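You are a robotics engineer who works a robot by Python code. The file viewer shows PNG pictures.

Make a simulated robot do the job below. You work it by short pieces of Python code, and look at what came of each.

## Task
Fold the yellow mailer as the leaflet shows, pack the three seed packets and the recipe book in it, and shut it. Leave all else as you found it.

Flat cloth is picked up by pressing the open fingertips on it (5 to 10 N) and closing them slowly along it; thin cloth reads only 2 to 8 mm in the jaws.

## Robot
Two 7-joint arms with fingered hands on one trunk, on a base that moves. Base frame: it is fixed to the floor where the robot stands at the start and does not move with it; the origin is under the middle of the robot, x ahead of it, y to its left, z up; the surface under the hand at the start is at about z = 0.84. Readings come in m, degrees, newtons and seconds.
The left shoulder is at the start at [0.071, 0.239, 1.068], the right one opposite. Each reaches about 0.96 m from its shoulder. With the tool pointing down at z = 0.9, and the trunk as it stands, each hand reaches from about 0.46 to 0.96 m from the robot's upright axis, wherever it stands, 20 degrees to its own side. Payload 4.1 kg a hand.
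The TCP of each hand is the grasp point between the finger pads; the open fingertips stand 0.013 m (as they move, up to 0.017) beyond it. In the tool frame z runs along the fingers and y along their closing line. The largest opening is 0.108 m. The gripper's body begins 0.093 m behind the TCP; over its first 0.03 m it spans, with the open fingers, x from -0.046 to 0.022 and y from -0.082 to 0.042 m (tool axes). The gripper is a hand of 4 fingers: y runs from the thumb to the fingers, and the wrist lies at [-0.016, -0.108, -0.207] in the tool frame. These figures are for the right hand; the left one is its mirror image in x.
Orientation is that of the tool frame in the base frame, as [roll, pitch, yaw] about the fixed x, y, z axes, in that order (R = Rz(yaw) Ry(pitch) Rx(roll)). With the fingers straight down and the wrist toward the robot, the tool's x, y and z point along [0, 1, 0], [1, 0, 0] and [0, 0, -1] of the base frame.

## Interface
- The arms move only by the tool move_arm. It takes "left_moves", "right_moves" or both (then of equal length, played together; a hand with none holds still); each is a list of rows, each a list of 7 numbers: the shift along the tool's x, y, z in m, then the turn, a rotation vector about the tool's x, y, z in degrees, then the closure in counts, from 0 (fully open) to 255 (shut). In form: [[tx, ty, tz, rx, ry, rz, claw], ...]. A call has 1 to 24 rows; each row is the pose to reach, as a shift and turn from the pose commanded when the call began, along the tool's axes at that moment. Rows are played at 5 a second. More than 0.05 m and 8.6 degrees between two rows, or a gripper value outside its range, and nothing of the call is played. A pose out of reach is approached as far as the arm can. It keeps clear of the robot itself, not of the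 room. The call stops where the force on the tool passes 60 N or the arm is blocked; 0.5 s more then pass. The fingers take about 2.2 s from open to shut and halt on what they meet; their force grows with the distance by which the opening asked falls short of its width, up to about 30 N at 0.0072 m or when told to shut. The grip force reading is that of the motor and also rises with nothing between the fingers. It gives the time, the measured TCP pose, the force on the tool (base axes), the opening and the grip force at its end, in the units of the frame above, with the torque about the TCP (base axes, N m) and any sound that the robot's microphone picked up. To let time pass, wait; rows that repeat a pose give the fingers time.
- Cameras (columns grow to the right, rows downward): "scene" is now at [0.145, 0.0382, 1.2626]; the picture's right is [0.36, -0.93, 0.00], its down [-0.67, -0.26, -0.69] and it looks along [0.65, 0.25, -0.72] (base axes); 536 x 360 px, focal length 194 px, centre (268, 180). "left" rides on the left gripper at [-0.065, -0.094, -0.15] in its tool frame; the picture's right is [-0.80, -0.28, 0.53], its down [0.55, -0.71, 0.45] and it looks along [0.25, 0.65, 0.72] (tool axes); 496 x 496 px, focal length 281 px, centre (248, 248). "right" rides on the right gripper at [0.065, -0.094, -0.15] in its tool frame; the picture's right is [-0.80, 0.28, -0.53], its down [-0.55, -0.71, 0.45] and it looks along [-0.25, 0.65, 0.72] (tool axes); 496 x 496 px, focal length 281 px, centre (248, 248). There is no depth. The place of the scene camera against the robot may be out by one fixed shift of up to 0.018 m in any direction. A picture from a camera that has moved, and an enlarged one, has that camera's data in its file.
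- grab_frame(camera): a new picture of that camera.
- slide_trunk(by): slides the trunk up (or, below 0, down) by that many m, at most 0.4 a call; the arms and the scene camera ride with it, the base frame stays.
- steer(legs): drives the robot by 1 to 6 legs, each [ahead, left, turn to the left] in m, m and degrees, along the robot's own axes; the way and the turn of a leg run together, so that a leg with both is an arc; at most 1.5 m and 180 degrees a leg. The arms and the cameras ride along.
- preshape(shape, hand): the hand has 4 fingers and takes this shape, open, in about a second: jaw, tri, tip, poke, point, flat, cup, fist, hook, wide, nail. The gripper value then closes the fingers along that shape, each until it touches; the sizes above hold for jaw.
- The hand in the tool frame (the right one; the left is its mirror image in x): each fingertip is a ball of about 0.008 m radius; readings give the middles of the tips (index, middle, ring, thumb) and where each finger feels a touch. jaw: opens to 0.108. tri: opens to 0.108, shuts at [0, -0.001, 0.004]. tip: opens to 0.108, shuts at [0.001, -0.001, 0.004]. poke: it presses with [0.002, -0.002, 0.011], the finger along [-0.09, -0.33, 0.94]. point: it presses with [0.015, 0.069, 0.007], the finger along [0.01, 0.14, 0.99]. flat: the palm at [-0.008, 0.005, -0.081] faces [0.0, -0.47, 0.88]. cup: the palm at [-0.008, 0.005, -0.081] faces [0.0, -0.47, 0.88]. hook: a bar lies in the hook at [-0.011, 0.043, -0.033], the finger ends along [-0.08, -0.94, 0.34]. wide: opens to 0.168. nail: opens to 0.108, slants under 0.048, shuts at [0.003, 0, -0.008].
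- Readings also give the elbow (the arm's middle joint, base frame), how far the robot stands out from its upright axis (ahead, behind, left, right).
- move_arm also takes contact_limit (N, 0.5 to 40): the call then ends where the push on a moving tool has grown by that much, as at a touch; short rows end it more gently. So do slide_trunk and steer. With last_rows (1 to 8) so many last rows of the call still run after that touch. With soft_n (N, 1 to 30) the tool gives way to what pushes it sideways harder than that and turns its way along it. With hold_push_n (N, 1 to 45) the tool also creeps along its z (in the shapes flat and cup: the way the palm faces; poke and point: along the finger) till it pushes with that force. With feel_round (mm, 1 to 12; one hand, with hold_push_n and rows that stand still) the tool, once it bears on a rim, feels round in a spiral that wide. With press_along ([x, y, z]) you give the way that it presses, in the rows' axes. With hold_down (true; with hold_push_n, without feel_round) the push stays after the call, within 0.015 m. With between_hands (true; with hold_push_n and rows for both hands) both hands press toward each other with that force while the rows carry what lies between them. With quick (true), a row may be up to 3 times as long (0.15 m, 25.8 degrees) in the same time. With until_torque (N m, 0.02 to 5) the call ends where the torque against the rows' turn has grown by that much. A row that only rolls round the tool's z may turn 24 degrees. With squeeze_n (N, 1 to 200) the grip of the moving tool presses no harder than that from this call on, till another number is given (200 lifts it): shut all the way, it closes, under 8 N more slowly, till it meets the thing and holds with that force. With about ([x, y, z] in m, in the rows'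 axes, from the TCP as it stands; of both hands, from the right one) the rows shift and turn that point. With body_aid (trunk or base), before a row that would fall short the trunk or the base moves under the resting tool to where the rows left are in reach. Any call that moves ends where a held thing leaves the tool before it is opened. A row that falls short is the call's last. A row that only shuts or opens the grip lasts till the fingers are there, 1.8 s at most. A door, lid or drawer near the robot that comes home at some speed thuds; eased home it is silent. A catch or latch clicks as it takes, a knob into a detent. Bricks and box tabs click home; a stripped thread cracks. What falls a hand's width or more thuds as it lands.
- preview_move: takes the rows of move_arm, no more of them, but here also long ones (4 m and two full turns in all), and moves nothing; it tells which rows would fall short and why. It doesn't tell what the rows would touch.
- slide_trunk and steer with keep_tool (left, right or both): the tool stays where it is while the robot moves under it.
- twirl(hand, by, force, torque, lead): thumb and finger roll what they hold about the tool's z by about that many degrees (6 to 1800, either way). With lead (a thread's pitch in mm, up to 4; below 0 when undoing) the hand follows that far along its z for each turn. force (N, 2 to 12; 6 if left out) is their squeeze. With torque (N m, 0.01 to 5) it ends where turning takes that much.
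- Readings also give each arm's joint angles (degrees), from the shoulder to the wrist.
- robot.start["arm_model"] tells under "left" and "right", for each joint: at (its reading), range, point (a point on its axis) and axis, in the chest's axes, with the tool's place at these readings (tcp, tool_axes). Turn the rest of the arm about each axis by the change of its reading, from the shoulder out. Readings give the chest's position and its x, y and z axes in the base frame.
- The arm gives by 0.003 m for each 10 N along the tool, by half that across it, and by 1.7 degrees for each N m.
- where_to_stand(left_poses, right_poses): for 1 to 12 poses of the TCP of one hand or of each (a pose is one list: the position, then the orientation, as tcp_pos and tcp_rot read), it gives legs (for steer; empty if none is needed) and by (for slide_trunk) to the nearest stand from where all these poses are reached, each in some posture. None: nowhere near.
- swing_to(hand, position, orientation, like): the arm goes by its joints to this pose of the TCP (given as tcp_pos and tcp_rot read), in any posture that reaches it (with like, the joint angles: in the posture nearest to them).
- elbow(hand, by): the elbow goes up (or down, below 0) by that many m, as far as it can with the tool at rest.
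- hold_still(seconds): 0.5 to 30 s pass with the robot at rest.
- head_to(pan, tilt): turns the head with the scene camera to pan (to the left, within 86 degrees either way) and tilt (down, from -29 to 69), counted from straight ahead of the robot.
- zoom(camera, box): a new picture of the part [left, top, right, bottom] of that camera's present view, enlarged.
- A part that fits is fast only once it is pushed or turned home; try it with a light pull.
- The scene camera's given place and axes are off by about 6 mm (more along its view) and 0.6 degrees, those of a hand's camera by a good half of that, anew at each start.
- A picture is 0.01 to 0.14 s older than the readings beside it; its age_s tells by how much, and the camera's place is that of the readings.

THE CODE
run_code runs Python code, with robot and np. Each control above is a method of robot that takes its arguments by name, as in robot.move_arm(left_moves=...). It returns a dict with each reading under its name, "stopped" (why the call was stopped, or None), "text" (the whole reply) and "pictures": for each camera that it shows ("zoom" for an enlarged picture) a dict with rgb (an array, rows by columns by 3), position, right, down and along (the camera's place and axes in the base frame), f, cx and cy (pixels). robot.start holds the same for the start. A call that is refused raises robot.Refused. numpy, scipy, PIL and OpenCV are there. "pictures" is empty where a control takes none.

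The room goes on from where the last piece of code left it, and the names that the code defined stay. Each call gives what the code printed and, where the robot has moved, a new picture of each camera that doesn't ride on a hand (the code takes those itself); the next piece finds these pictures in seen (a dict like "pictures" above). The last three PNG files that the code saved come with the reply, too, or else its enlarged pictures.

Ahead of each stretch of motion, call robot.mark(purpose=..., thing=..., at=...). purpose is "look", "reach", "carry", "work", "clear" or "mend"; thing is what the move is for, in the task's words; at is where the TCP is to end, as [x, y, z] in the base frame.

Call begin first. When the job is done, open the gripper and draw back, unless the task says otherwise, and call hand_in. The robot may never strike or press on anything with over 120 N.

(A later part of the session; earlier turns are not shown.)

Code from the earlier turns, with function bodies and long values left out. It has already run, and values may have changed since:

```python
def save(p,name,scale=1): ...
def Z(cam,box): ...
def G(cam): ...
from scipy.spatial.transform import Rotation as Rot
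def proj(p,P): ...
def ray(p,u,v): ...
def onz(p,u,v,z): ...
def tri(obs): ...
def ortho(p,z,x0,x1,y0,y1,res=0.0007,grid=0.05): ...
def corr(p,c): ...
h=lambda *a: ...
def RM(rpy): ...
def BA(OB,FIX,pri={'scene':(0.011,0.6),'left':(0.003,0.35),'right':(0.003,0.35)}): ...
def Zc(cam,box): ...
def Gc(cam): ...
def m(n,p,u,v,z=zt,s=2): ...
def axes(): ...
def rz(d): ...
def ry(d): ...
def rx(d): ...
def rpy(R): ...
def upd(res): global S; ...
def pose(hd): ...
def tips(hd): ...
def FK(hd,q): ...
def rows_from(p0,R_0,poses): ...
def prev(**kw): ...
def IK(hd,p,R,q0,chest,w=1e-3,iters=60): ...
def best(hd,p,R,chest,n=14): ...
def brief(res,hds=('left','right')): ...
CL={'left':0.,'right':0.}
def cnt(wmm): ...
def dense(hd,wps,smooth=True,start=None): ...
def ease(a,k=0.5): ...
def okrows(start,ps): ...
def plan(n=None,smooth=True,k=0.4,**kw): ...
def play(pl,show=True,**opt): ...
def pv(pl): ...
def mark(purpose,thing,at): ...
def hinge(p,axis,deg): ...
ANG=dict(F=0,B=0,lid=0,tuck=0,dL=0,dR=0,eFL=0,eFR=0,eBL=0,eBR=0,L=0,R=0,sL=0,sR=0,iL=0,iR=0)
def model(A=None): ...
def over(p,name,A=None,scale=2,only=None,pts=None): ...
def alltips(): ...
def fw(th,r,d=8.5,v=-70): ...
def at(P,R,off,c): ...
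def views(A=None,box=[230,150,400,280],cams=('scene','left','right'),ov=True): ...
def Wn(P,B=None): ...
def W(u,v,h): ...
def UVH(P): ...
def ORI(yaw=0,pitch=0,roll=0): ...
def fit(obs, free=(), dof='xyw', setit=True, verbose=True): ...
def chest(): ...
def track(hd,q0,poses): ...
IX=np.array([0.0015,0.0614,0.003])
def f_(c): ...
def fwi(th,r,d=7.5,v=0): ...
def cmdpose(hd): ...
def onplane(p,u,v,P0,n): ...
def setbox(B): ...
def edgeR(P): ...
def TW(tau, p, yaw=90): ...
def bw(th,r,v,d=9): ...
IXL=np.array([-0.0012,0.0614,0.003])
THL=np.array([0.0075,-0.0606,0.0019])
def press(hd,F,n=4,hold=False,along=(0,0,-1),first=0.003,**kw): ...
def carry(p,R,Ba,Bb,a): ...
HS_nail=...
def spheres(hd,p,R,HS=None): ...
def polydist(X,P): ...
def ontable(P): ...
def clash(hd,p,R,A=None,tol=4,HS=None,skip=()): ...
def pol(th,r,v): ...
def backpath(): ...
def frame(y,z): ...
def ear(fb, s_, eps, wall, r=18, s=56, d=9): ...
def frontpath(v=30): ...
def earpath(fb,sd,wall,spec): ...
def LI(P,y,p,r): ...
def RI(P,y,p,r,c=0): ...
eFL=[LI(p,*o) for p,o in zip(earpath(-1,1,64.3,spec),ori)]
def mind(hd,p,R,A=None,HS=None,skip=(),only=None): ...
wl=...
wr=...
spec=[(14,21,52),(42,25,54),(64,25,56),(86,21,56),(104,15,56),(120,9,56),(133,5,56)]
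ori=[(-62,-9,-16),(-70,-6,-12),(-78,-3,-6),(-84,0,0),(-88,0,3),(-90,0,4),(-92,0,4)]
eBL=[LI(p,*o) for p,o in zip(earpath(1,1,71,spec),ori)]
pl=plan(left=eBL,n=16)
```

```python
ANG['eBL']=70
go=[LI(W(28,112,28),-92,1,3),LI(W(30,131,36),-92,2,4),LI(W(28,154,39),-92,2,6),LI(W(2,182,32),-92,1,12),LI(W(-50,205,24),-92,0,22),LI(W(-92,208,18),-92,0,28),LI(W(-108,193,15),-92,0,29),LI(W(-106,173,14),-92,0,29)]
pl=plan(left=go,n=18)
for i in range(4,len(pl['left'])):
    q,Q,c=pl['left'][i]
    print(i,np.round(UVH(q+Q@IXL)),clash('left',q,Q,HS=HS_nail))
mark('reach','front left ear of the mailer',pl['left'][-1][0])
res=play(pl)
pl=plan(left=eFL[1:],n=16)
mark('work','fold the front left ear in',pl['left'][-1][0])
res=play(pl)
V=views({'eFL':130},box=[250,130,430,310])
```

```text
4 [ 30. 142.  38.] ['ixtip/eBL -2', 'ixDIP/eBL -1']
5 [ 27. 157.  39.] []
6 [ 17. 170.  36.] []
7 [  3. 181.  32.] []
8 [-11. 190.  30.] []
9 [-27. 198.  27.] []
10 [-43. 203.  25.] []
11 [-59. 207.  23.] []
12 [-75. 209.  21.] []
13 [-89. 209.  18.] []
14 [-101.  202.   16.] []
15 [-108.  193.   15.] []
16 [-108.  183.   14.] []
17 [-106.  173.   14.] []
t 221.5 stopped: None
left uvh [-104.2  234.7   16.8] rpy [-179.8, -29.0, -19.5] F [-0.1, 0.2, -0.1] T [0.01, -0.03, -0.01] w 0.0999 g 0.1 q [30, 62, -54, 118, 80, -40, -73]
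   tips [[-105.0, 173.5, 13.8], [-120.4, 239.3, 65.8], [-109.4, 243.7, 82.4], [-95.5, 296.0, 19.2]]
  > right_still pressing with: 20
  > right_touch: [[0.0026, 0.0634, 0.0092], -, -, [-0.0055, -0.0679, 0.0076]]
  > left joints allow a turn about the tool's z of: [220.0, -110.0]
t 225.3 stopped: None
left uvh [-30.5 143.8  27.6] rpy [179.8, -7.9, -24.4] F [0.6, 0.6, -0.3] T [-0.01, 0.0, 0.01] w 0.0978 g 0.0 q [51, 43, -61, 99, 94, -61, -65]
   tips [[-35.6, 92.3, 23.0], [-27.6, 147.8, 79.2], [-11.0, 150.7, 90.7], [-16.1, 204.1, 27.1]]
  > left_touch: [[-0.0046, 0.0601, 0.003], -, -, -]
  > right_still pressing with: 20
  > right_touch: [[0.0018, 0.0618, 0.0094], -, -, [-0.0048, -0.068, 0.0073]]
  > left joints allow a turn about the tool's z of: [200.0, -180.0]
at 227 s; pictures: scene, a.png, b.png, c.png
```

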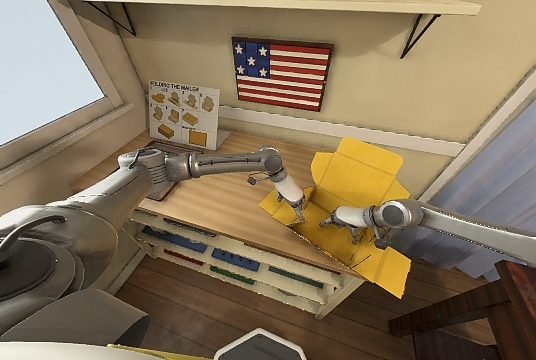

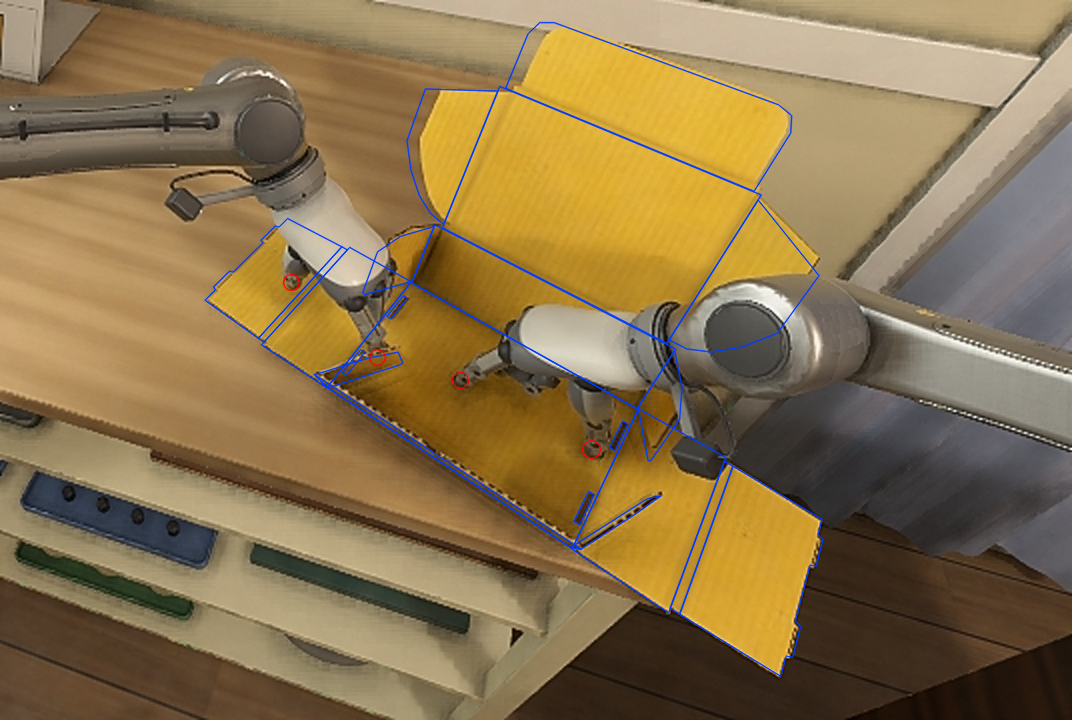

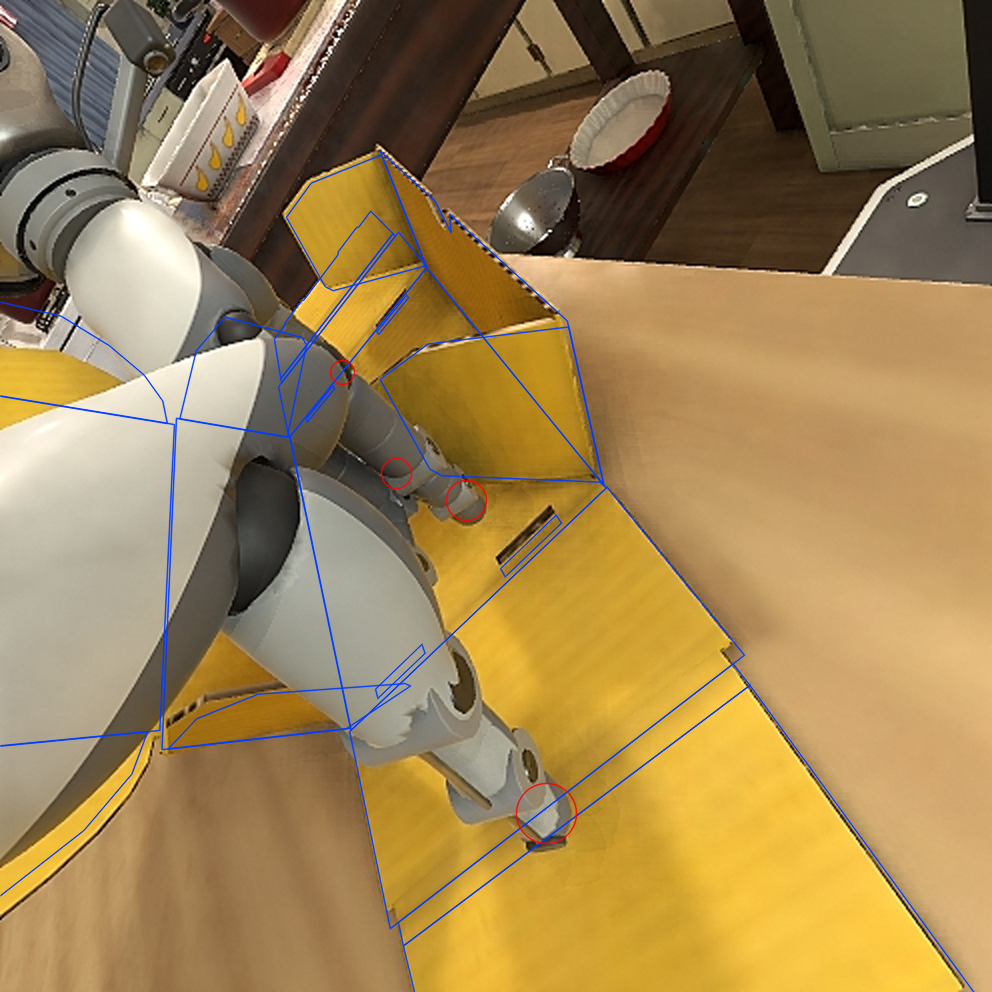

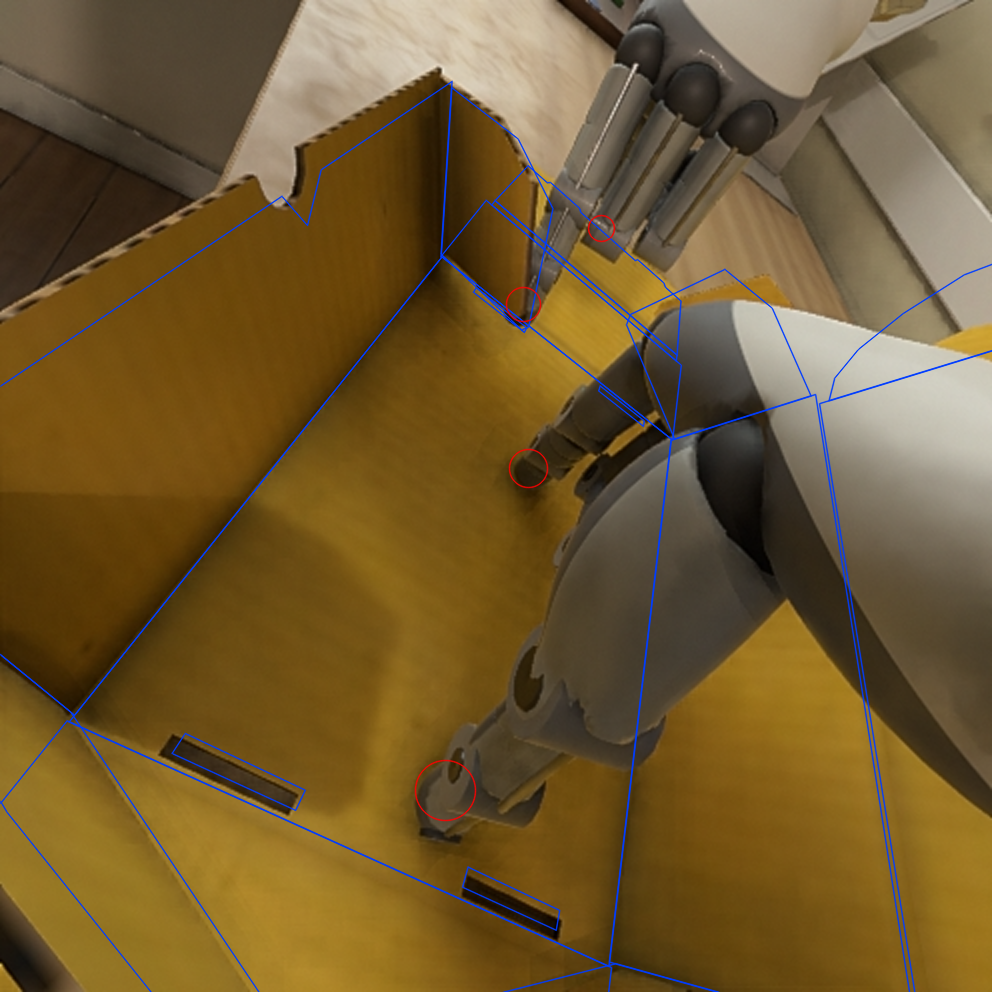

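```python
p=Zc('scene',[305,130,425,250]); save(p,'a.png',2); over(p,'b.png',{'eFL':130,'B':67}); P1=p
print(p['rgb'].shape)
```

```text
(360, 536, 3)
at 229 s; pictures: a.png, b.png
```

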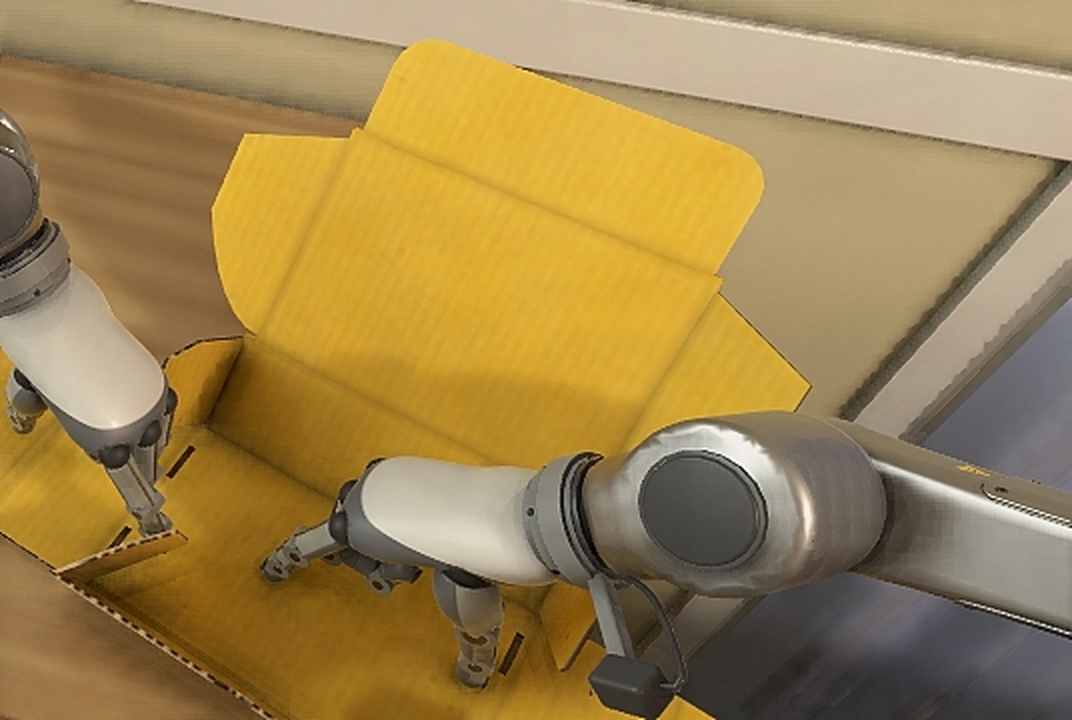

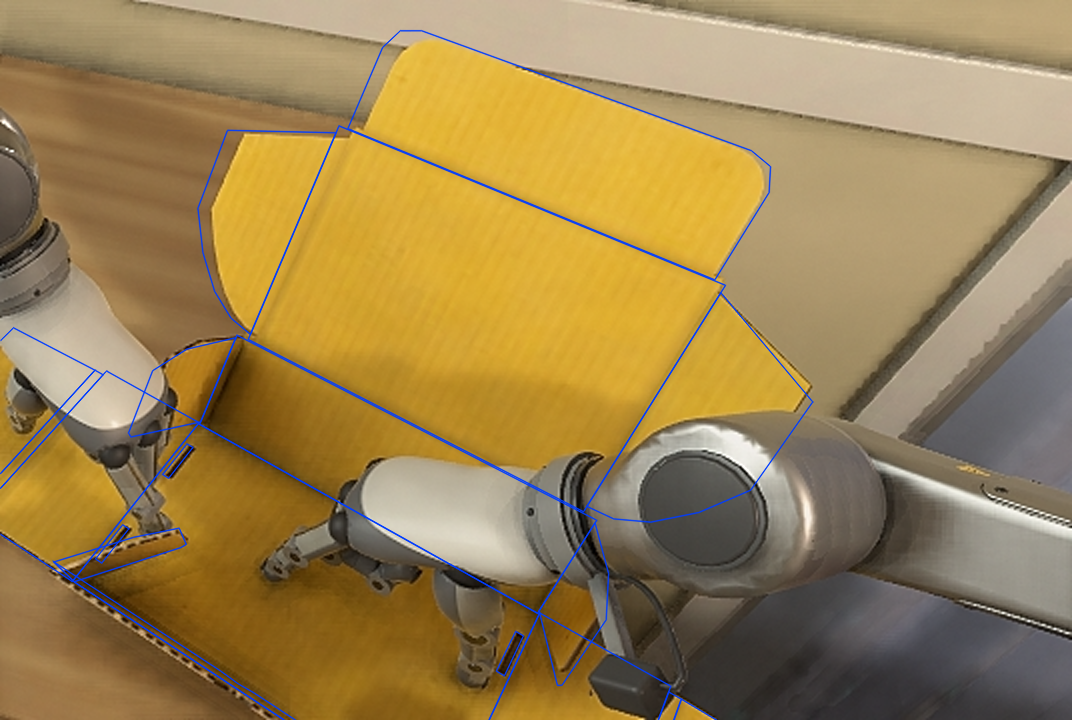

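```python
obs=[(P1,354,129,'lid',2),(P1,722,279,'lid',1),(P1,245,134,'dL',5),(P1,812,385,'dR',5),(P1,243,337,'eBL',5),(P1,563,672,'eBR',1),(P1,213,208,'dL',4)]
fit(obs,free=('B','dR','eBR'),dof='',setit=False)
fit(obs,free=('B','lid','dR','eBR'),dof='',setit=False)
```

```text
O [ 0.5628 -0.0572  0.8415] rpy [  0.       0.     -17.3741] {'B': np.float64(58.9), 'dR': np.float64(29.9), 'eBR': np.float64(73.2)} res [7. 6. 7. 4. 3. 0. 5.]
O [ 0.5628 -0.0572  0.8415] rpy [  0.       0.     -17.3741] {'B': np.float64(58.0), 'lid': np.float64(2.2), 'dR': np.float64(29.7), 'eBR': np.float64(73.3)} res [7. 5. 7. 3. 3. 2. 5.]
at 229 s; pictures: none, as the robot has not moved
```

```python
ANG.update(B=59,dR=30,eBR=73,F=63.5,eFL=70)
rel=[LI(ear(-1,1,e,63.5,r=r,s=56,d=10),*o) for e,r,o in ((118,3,(-96,0,8)),(100,2,(-95,0,9)),(80,1,(-93,0,10)),(58,1,(-90,0,10)))]
wl=rel+[LI(W(-36,166,55),-84,0,6),LI(W(-30,160,96),-70,-2,2),LI(W(-22,110,106),-40,-4,0),LI(W(-17,66,84),-12,-5,0),LI(W(-17,62,34),-5,-5,0),LI(W(-12,62,17),-5,-5,0)]
pl=plan(left=wl,n=24)
pv(pl)
for i in range(len(pl['left'])):
    q,Q,c=pl['left'][i]
    print(i,np.round(UVH(q+Q@IXL)),np.round(UVH(q+Q@THL)),clash('left',q,Q,HS=HS_nail))
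for u in (0,5,10,15,20):
    q,Q,c=LI(W(u,62,9),-5,-5,0)
    print(u,[(F,round(mind('left',q,Q,{'F':F},only=('F',),skip=('mdDIP','rgDIP'))[0],1)) for F in (75,80,85,90)],mind('left',q,Q,{'F':85},only=('F',)))
```

```text
rows 24
every row is in reach
left fingertips at the last pose, as now bent (base frame): [[0.563, 0.01, 0.856], [0.519, 0.039, 0.916], [0.523, 0.056, 0.926], [0.462, 0.059, 0.868]]
0 [-31.  97.  26.] [-10. 218.  28.] ['mdDIP/eFL 3']
1 [-28. 115.  26.] [ -9. 236.  29.] ['ixPIP/eFL 0']
2 [-30. 134.  24.] [-15. 256.  27.] ['ixtip/eFL -5', 'ixDIP/eFL -6', 'ixPIP/eFL 0']
3 [-40. 153.  19.] [-31. 275.  22.] []
4 [-39. 162.  34.] [-37. 285.  36.] []
5 [-35. 166.  58.] [-41. 288.  61.] []
6 [-32. 165.  76.] [-48. 286.  79.] []
7 [-31. 162.  90.] [-56. 282.  94.] []
8 [-30. 159.  97.] [-65. 276. 103.] []
9 [-28. 154. 100.] [-74. 267. 106.] []
10 [-26. 145. 103.] [-83. 253. 110.] []
11 [-25. 135. 105.] [-92. 237. 112.] []
12 [-24. 124. 106.] [-100.  219.  114.] []
13 [-23. 114. 106.] [-107.  202.  115.] []
14 [-21. 105. 106.] [-113.  185.  115.] []
15 [-20.  95. 104.] [-119.  166.  114.] []
16 [-19.  86. 101.] [-124.  148.  111.] []
17 [-18.  77.  97.] [-128.  131.  108.] []
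18 [-17.  71.  92.] [-131.  116.  103.] []
19 [-17.  67.  86.] [-133.  103.   98.] []
20 [-17.  64.  75.] [-135.   94.   86.] []
21 [-17.  62.  52.] [-137.   86.   64.] []
22 [-17.  62.  32.] [-137.   81.   44.] []
23 [-12.  62.  17.] [-132.   81.   29.] []
0 [(75, np.float64(-3.3)), (80, np.float64(0.9)), (85, np.float64(6.4)), (90, np.float64(11.9))] (np.float64(6.426330677394439), 'thMCP/F')
5 [(75, np.float64(-5.8)), (80, np.float64(-3.4)), (85, np.float64(1.7)), (90, np.float64(7.6))] (np.float64(1.6844862370413214), 'thMCP/F')
10 [(75, np.float64(-5.7)), (80, np.float64(-6.7)), (85, np.float64(-2.8)), (90, np.float64(2.8))] (np.float64(-2.8298956093681724), 'thMCP/F')
15 [(75, np.float64(-3.0)), (80, np.float64(-7.3)), (85, np.float64(-6.7)), (90, np.float64(-1.8))] (np.float64(-6.682940776836195), 'thMCP/F')
20 [(75, np.float64(-7.3)), (80, np.float64(-4.7)), (85, np.float64(-8.3)), (90, np.float64(-6.0))] (np.float64(-8.31603314110991), 'thMCP/F')
at 231 s; pictures: scene
```

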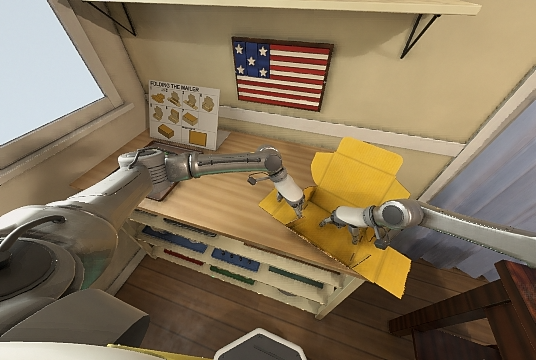

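```python
rel=[LI(ear(-1,1,e,63.5,r=r,s=56,d=10),*o) for e,r,o in ((118,4,(-96,0,8)),(100,3.5,(-95,0,9)),(80,3,(-93,0,10)),(58,3,(-90,0,10)))]
pl=plan(left=rel,n=7)
mark('clear','front left ear of the mailer',pl['left'][-1][0])
res=play(pl,show=False)
wl=[LI(W(-36,166,55),-82,0,6),LI(W(-30,160,96),-68,-2,2),LI(W(-22,110,106),-40,-4,0),LI(W(-18,66,84),-12,-5,0),LI(W(-18,62,34),-5,-5,0),LI(W(-12,62,18),-5,-5,0),LI(W(6,62,14),-5,-5,0)]
pl=plan(left=wl,n=20)
mark('reach','front wall and floor of the mailer',pl['left'][-1][0])
res=play(pl)
V=views({'F':85},box=[250,130,430,310])
```

```text
t 237.5 stopped: None
left uvh [-55.1  69.   22. ] rpy [-174.4, 0.0, 67.5] F [-0.7, 0.5, 1.7] T [0.04, -0.02, 0.04] w 0.1059 g 0.0 q [38, 31, -67, 116, 20, -80, 60]
   tips [[-0.4, 63.8, 11.6], [-53.5, 78.4, 73.0], [-55.8, 96.2, 82.6], [-115.9, 82.1, 25.5]]
  > left_touch: [-, -, -, [0.0011, -0.0384, -0.0464]]
  > right_still pressing with: 20
  > right_touch: [[0.0032, 0.0633, 0.0107], -, -, [-0.0051, -0.0681, 0.0078]]
  > left joints allow a turn about the tool's z of: [240.0, -50.0]
at 239 s; pictures: scene, a.png, b.png, c.png
```

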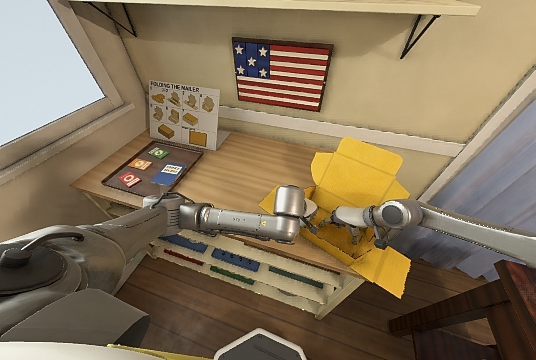

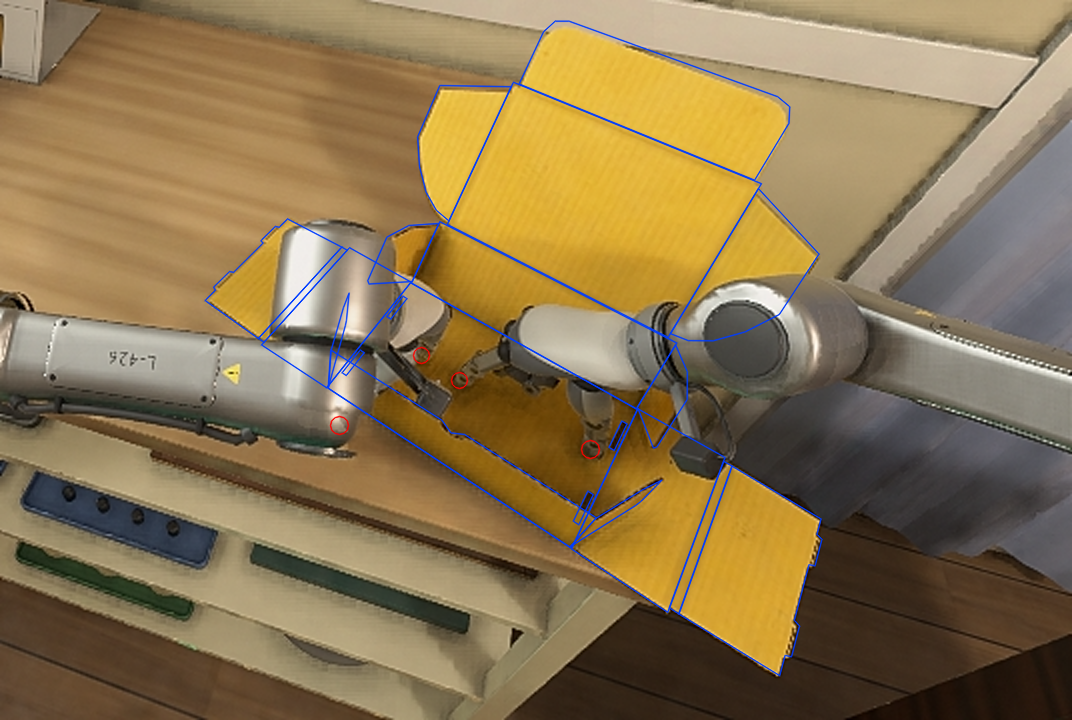

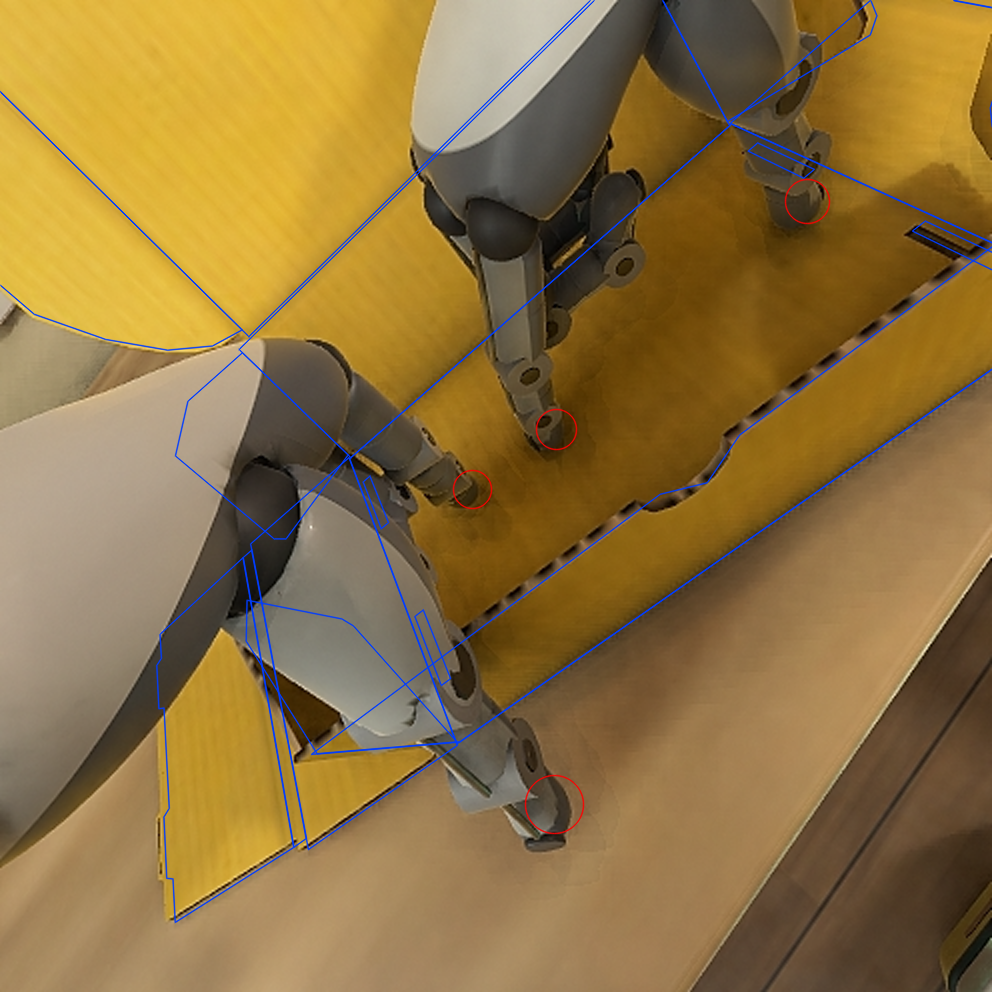

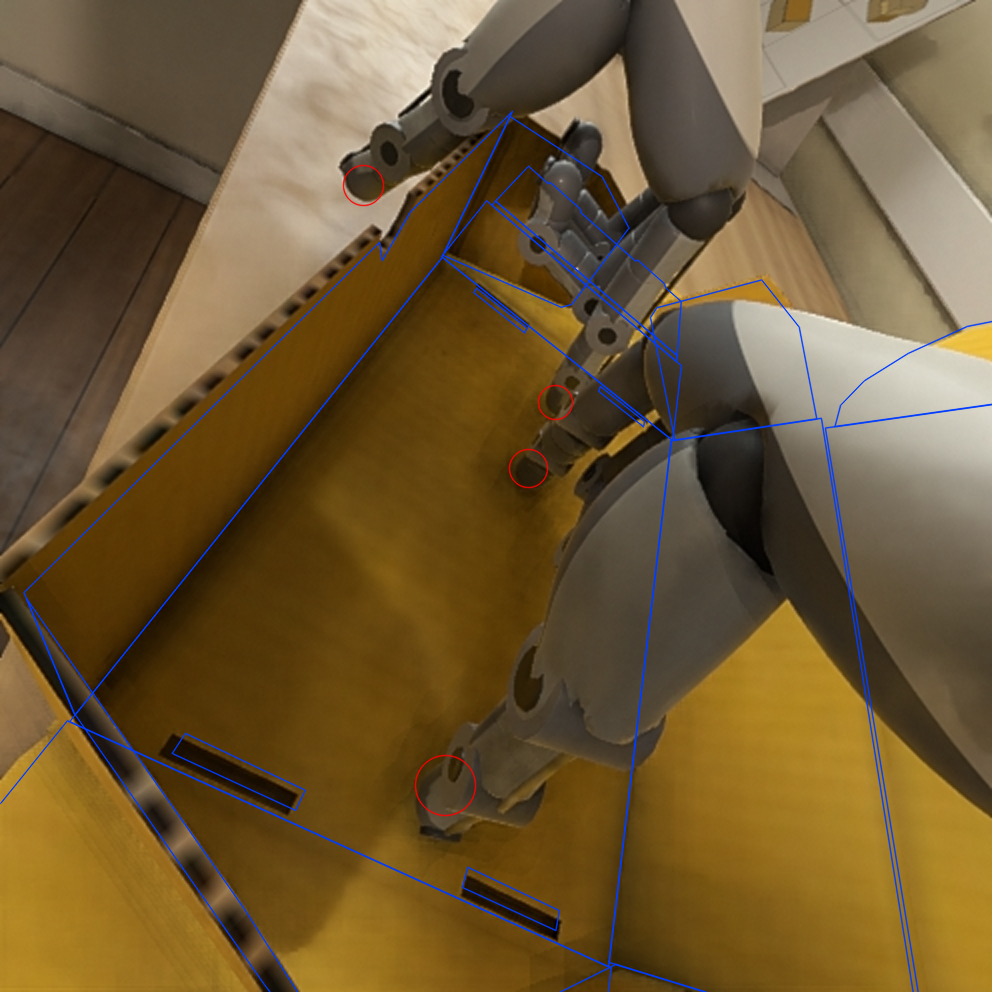

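```python
ANG['F']=85
mark('work','hold the mailer floor down',pose('left')[0]-[0,0,0.004])
res=press('left',16,n=5,hold=True,first=0.003)
# jaw-shape tip model (right hand): middle finger and thumb against the opening
def jawtips(c):
    a=c/255.
    return np.array([-10,62-54*a,4])/1000, np.array([-7+8*a,-61+52*a,2+a])/1000
def chain(t0,t1,t2):
    d=lambda t: np.array([np.cos(np.radians(t)),np.sin(np.radians(t))])
    H0=np.array([0,-1.]); H1=H0+76*d(t0); H2=H1+7*d(t0+t1); return H0,H1,H2,d(t0+t1+t2),d(t0+t1+t2-90)
def rollpose(sd,t,b,ht=None,pitch=None,dist=None,u=0,gap=9.3,tg=9.3):
    # sd=-1 right side, +1 left side. finger on the inner wall's outer face, b from its hinge; thumb on the outer wall at height ht
    H0,H1,H2,e,n=chain(*t); F=H2+b*e+gap*n
    if ht is not None:
        d0=np.array([np.cos(np.radians(t[0])),np.sin(np.radians(t[0]))]); T=H0+ht*d0+tg*np.array([d0[1],-d0[0]])
        D=F-T; dist=np.linalg.norm(D); pitch=np.degrees(np.arctan2(D[1],-D[0]))-np.degrees(1.5/dist)
    c=float(np.clip((123-dist)/106*255,0,255))
    off=jawtips(c)[0]*np.array([-sd,1,1])
    return at(W(u,sd*(118+F[0]),F[1]),ORI(-90*sd,pitch,0),off,c),np.round(F),round(pitch),round(dist)
ST=[((0,0,0),50,None,46,84,14),((25,10,9),50,None,48,84,9.3),((50,14,12),50,None,50,84,9.3),((72,19,17),51,None,52,84,9.3),((91,24,22),52,56,None,None,9.3),((91,35,33),52,52,None,None,9.3),((90,47,43),52,48,None,None,9.3),((90,62,58),52,40,None,None,9.3),((90,76,72),52,27,None,None,9.3)]
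RP=[]
for t,b,ht,pt,ds,g in ST:
    w,F,pt,ds=rollpose(-1,t,b,ht,pt,ds,gap=g); RP.append(w); print(t,F,pt,ds,round(w[2]),np.round(UVH(w[0]+w[1]@jawtips(w[2])[1])))
wr=[RI(W(0,22,30),90,0,0),RI(W(2,0,85),90,0,0),RI(W(3,-100,104),90,4,0),RI(W(0,-220,92),90,22,0),RI(W(-5,-300,50),90,38,0),RI(W(-11,-308,-8),90,46,0)]
pl=plan(right=wr,n=18)
print(prev(right=wr+RP))
for i in range(len(pl['right'])):
    q,Q,c=pl['right'][i]
    print(i,np.round(UVH(q+Q@IX)),clash('right',q,Q,HS=HS_nail))
```

```text
t 240.7 stopped: None
left uvh [-54.9  69.   12.5] rpy [-176.0, 0.1, 67.5] F [-3.7, 0.8, 11.6] T [-0.24, -0.61, 0.07] w 0.1027 g 0.1 q [37, 31, -67, 115, 17, -78, 60]
   tips [[6.2, 62.8, 5.5], [-54.7, 78.6, 63.5], [-57.3, 96.4, 72.9], [-117.2, 82.1, 15.5]]
  > left_mean force: [-4.43, 1.66, 9.86]
  > left_still pressing with: 16
  > left_touch: [[-0.0001, 0.0631, 0.0062], -, -, [0.0002, -0.0374, -0.0572]]
  > right_mean force: [1.21, 0.58, 19.05]
  > right_still pressing with: 20
  > right_touch: [[0.0016, 0.0608, 0.01], -, -, [-0.0044, -0.0682, 0.0083]]
  > left joints allow a turn about the tool's z of: [230.0, -50.0]
(0, 0, 0) [133. -15.] 46 84 94 [  -6. -311.  -74.]
(25, 10, 9) [117.  63.] 48 84 94 [  -6. -292.    2.]
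(50, 14, 12) [ 73. 110.] 50 84 94 [  -6. -246.   46.]
(72, 19, 17) [ 16. 130.] 52 84 94 [  -6. -187.   64.]
(91, 24, 22) [-36. 124.] 56 82 100 [  -6. -129.   57.]
(91, 35, 33) [-51. 108.] 43 82 99 [  -6. -129.   53.]
(90, 47, 43) [-57.  89.] 31 79 107 [  -6. -129.   50.]
(90, 62, 58) [-56.  60.] 17 69 131 [  -7. -128.   42.]
(90, 76, 72) [-42.  38.] 11 53 169 [  -8. -128.   29.]
every row is in reach
right fingertips at the last pose, as now bent (base frame): [[0.539, -0.099, 0.875], [0.526, -0.17, 0.917], [0.542, -0.18, 0.926], [0.509, -0.214, 0.856]]
0 [-0. 23. 24.] []
1 [ 1. 19. 44.] []
2 [ 1. 11. 69.] []
3 [ 2. -1. 85.] []
4 [  3. -21.  93.] []
5 [  3. -51.  99.] []
6 [  3. -85. 103.] []
7 [   3. -116.  106.] []
8 [   2. -148.  105.] []
9 [   2. -180.  101.] []
10 [   0. -210.   94.] []
11 [  -1. -239.   87.] []
12 [  -2. -270.   75.] []
13 [  -3. -293.   61.] []
14 [  -6. -301.   45.] []
15 [  -8. -304.   28.] []
16 [ -10. -306.    9.] []
17 [ -11. -308.   -8.] []
at 241 s; pictures: scene
```

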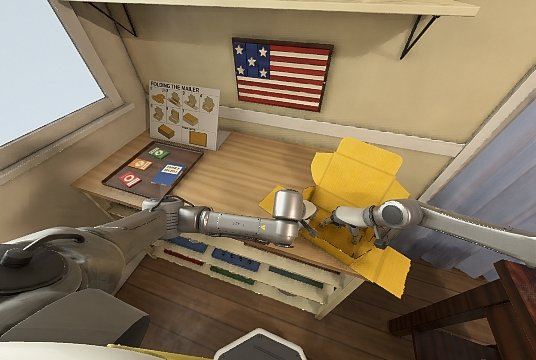

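```python
wr[-1]=RI(W(-19,-306,-16),90,46,0)
pl=plan(right=wr,n=18)
mark('reach','right side wall of the mailer',pl['right'][-1][0])
res=play(pl)
res=upd(robot.preshape(shape='jaw',hand='right')); CL['right']=0; brief(res)
V=views(box=[250,130,430,310])
```

```text
t 244.7 stopped: stopped in row 17 (right hand): the arm was blocked (forearm on something outside); the commanded pose is now the measured one
right uvh [  -5.1 -353.3   13.9] rpy [141.7, -0.1, 162.4] F [-0.2, -0.6, -0.8] T [0.07, 0.02, 0.02] w 0.1019 g 0.0 q [5, 68, -44, 75, -15, 65, 51]
   tips [[-4.5, -303.1, 49.1], [3.6, -387.7, 50.9], [21.2, -395.6, 57.1], [1.7, -399.5, -25.5]]
  > left_touch: [[-0.0017, 0.0638, 0.0073], -, -, [-0.0012, -0.0364, -0.0583]]
  > right joints allow a turn about the tool's z of: [220.0, -360.0]
  > the right forearm leant on something, up to 32 N
  > stops so far: 1
  > stopped in row 17 (right hand): the arm was blocked (forearm on something outside); the commanded pose is now the measured one
t 245.6 stopped: None
left uvh [-53.5  67.6  12.8] rpy [-177.2, 0.2, 67.5] F [-1.2, 1.4, 3.4] T [-0.14, -0.27, 0.01] w 0.1015 g 0.0 q [36, 31, -67, 115, 16, -77, 61]
   tips [[9.3, 62.5, 8.0], [-54.4, 77.4, 63.7], [-57.1, 95.3, 73.1], [-110.8, 79.5, 13.4]]
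right uvh [  -5.  -353.5   13.8] rpy [141.7, -0.2, 162.5] F [-0.7, -0.1, 0.2] T [0.01, 0.01, 0.01] w 0.1021 g 0.1 q [5, 68, -44, 76, -15, 65, 51]
   tips [[-13.3, -303.1, 48.5], [4.5, -308.7, 44.5], [24.5, -310.0, 45.5], [1.9, -399.6, -25.6]]
  > left_touch: [[0.0, 0.0642, 0.0076], -, -, [-0.0001, -0.0358, -0.058]]
  > the right forearm leant on something, up to 15 N
  > stops so far: 1
at 247 s; pictures: scene, a.png, b.png, c.png
```

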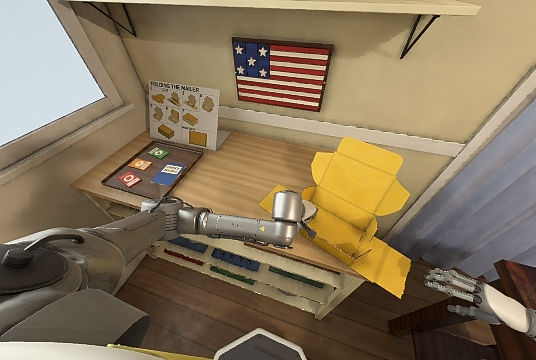

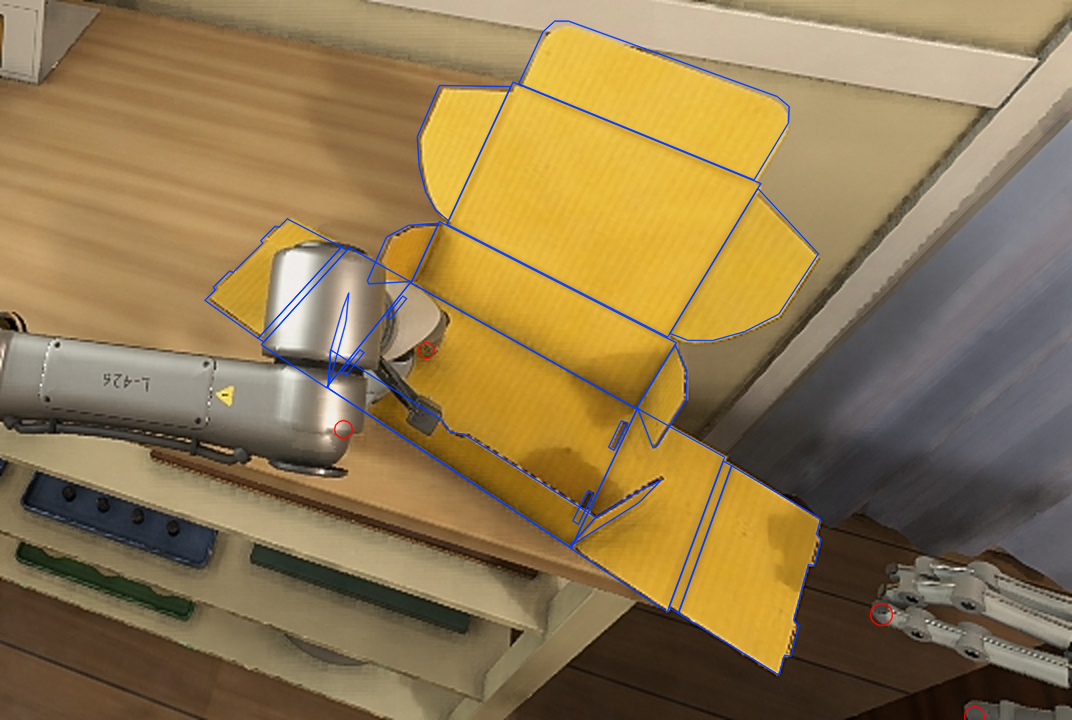

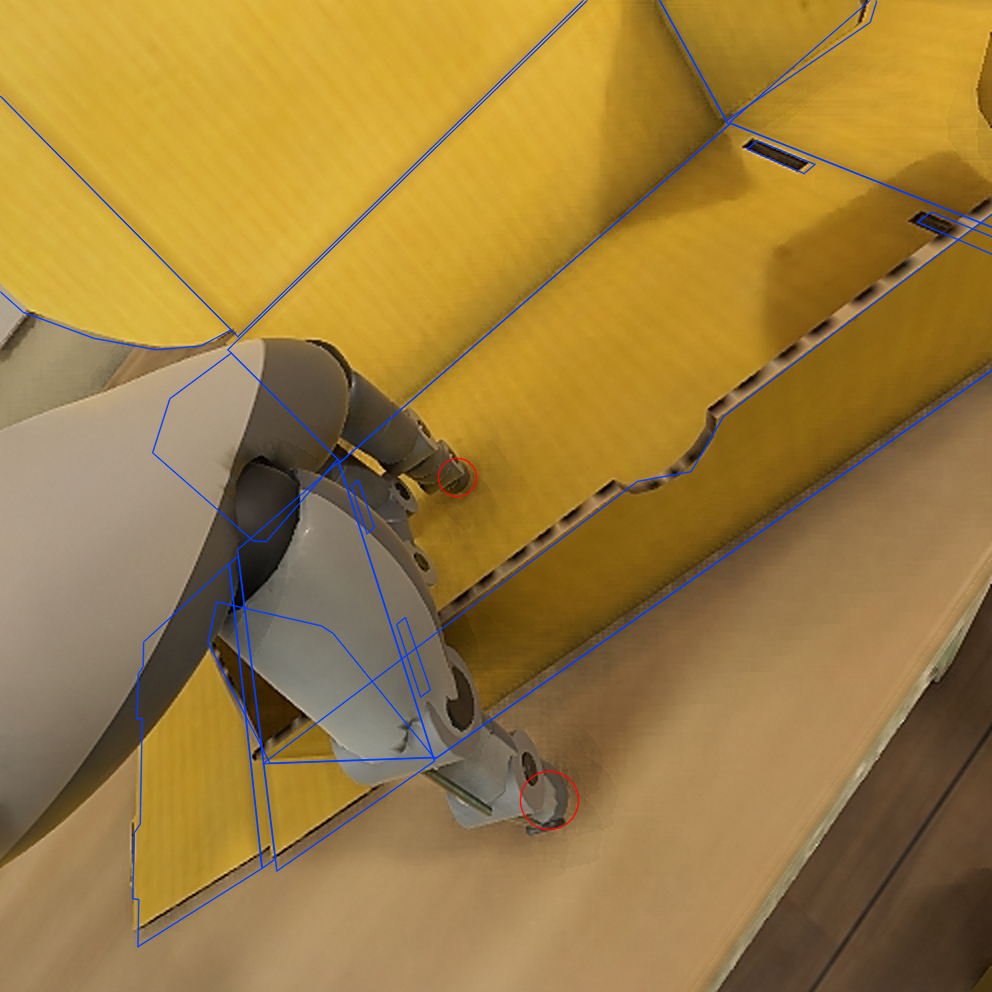

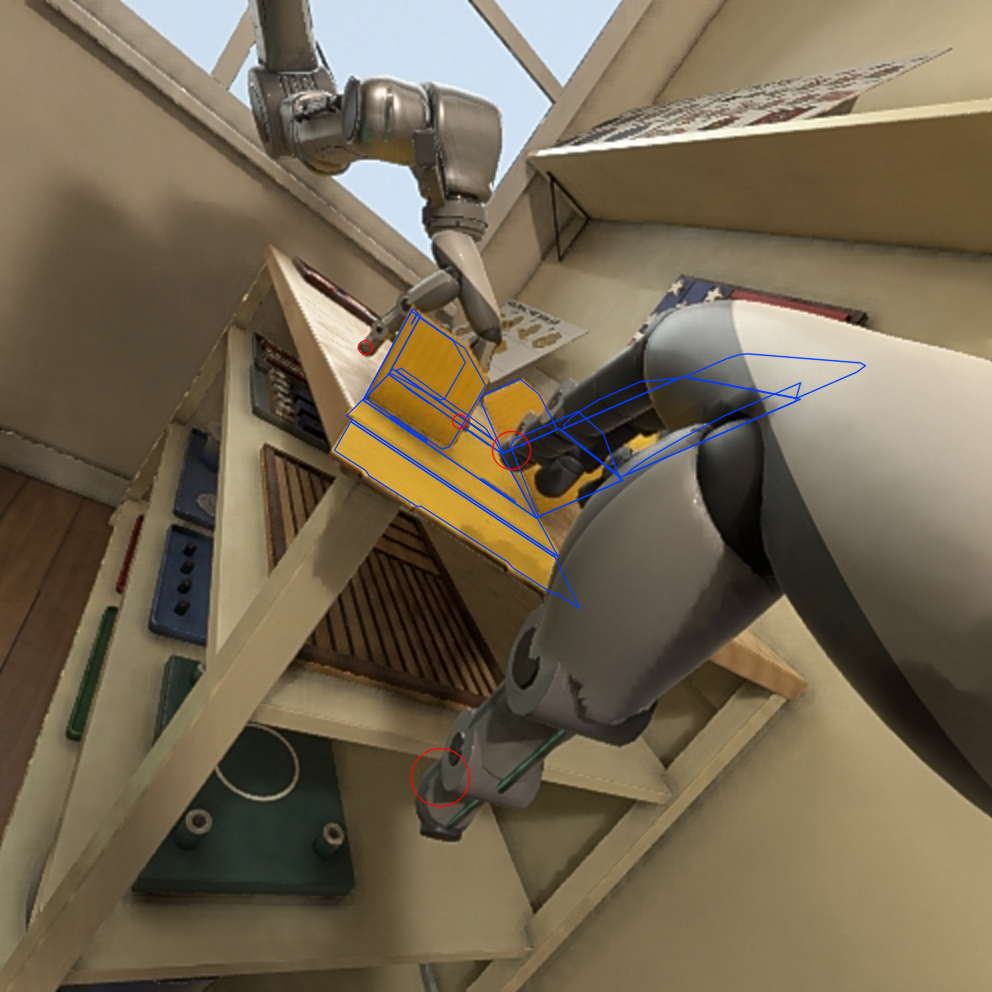

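```python
print(res['text'])
p=Zc('scene',[416,240,536,360]); save(p,'a.png',2)
p,R=pose('right'); print('wrist',p+R@np.array([-0.016,-0.108,-0.207]))
```

```text
t: 245.6
left_tcp_pos: [0.5319, 0.0233, 0.8543]
left_tcp_rot: [-177.2, 0.2, 67.5]
left_wrist_force: [-1.2, 1.4, 3.4]
left_torque: [-0.14, -0.27, 0.01]
left_width: 0.1015
left_grasp_force: 0.0
left_shape: nail
left_fingertips: [[0.0005, 0.0632, 0.0017], [0.0095, -0.0042, -0.0508], [0.027, -0.009, -0.06], [0.0067, -0.0581, 0.0022]]
left_touch: [[0.0, 0.0642, 0.0076], -, -, [-0.0001, -0.0358, -0.058]]
left_joint angles: [36.2, 31.4, -67.3, 115.3, 15.5, -77.1, 60.6]
left_elbow: [0.3177, 0.3899, 1.0269]
right_tcp_pos: [0.4525, -0.3931, 0.8553]
right_tcp_rot: [141.7, -0.2, 162.5]
right_wrist_force: [-0.7, -0.1, 0.2]
right_torque: [0.01, 0.01, 0.01]
right_width: 0.1021
right_grasp_force: 0.1
right_shape: jaw
right_fingertips: [[0.0086, 0.061, 0.004], [-0.0093, 0.0542, 0.0037], [-0.0293, 0.0539, 0.002], [-0.0071, -0.0606, 0.0023]]
right_joint angles: [4.8, 67.8, -44.1, 75.6, -14.7, 64.9, 50.9]
right_elbow: [0.1136, -0.5876, 1.1269]
the right forearm leant on something, up to 15 N
trunk travel left (down, up): [-0.797, 0.143]
robot x, y, heading: [0.0019, -0.0004, -0.1]
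stands out: [0.602, 0.289, 0.457, 0.671]
chest position: [0.0031, 0.0004, 1.2902]
chest axes: [[1.0, 0.0001, -0.0016], [-0.0001, 1.0, 0.0003], [0.0016, -0.0003, 1.0]]
head pan, tilt: [21.3, 45.8]
stops so far: 1
wrist [ 0.404  -0.6012  0.9508]
at 249 s; pictures: a.png
```

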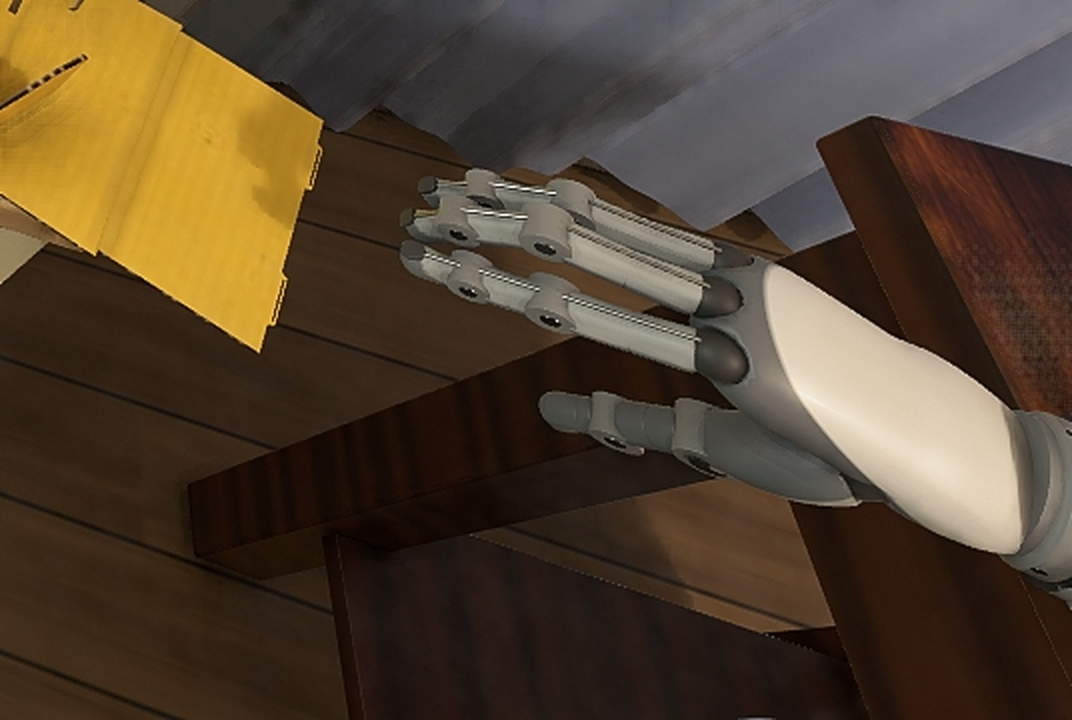

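```python
P2=Zc('scene',[416,240,536,360])
for uv in ((190,485),(195,555),(262,578)): print('foot',onz(P2,uv[0]/2,uv[1]/2,0.0))
for z in (0.85,0.88,0.9,0.92):
    print(z,[np.round(onz(P2,u/2,v/2,z),3) for u,v in ((872,117),(1071,165),(1025,412))],np.round(onz(P2,818/2,143/2,z-0.045),3))
print(V['left']['position'])
```

```text
foot [ 0.6077 -0.6253  0.    ]
foot [ 0.5466 -0.6268  0.    ]
foot [ 0.5503 -0.6886  0.    ]
0.85 [array([ 0.651, -0.614,  0.85 ]), array([ 0.657, -0.703,  0.85 ]), array([ 0.508, -0.621,  0.85 ])] [ 0.658 -0.623  0.805]
0.88 [array([ 0.627, -0.584,  0.88 ]), array([ 0.633, -0.668,  0.88 ]), array([ 0.491, -0.591,  0.88 ])] [ 0.635 -0.595  0.835]
0.9 [array([ 0.611, -0.564,  0.9  ]), array([ 0.617, -0.646,  0.9  ]), array([ 0.48 , -0.571,  0.9  ])] [ 0.62  -0.576  0.855]
0.92 [array([ 0.595, -0.544,  0.92 ]), array([ 0.601, -0.623,  0.92 ]), array([ 0.468, -0.551,  0.92 ])] [ 0.605 -0.557  0.875]
[ 0.4276 -0.0021  1.0093]
at 251 s; pictures: 289_zoom.png
```

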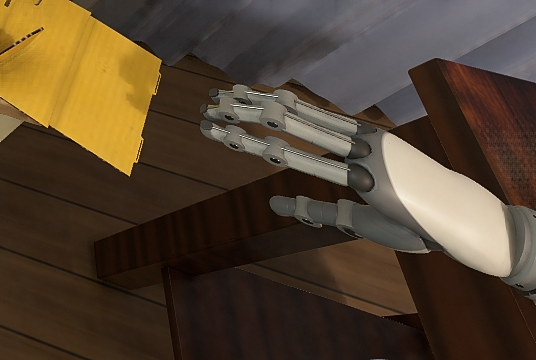

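```python
pl_,Rl=pose('left'); cam=V['left']
rel={k:Rl.T@(np.array(cam[k])-(pl_ if k=='position' else 0)) for k in ('position','right','down','along')}
Ro=Rot.from_euler('xyz',[179.8,-7.9,-24.4],degrees=True).as_matrix(); po=W(-30.5,143.8,27.6)
old=dict(cam); old.update({k:Ro@rel[k]+(po if k=='position' else 0) for k in rel})
def ray(p,u,v): 
    d=np.array(p['along'])+np.array(p['right'])*(u-p['cx'])/p['f']+np.array(p['down'])*(v-p['cy'])/p['f']; return d/np.linalg.norm(d)
n=np.cross(ray(old,240/2,255/2),ray(old,462/2,0))
for uv in ((872,117),(1025,412)):
    d=ray(P2,uv[0]/2,uv[1]/2); s=n@(old['position']-P2['position'])/(n@d); print(P2['position']+s*d)
p,R=pose('right')
tgt=(p+np.array([0.003,0.012,0.012]),ORI(86,31,0),0)
pl=plan(right=[tgt],n=3)
print('wrist',tgt[0]+tgt[1]@np.array([-0.016,-0.108,-0.207]))
mark('mend','lift the forearm off the side table',tgt[0])
res=play(pl)
mark('look','side table that the forearm touched',tgt[0])
res=upd(robot.head_to(pan=-45,tilt=45)); 
p=Gc('scene'); save(p,'a.png',2); P3=p
```

```text
[ 0.633  -0.5914  0.8728]
[ 0.5097 -0.6236  0.8478]
wrist [ 0.3978 -0.5724  0.9891]
t 252.2 stopped: None
right uvh [  -6.5 -341.8   25.9] rpy [148.6, 0.0, 158.6] F [-0.4, 0.2, -0.8] T [-0.01, -0.02, -0.01] w 0.1057 g 0.0 q [3, 72, -43, 86, -17, 52, 56]
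   tips [[-11.3, -287.2, 54.3], [6.7, -288.0, 54.2], [24.7, -290.9, 58.8], [-3.0, -392.7, -7.6]]
  > left_touch: [[-0.0001, 0.0639, 0.0087], -, -, [-0.0007, -0.0363, -0.0586]]
  > right joints allow a turn about the tool's z of: [200.0, -360.0]
  > the right forearm leant on something, up to 7 N
  > stops so far: 1
at 254 s; pictures: scene, a.png
```

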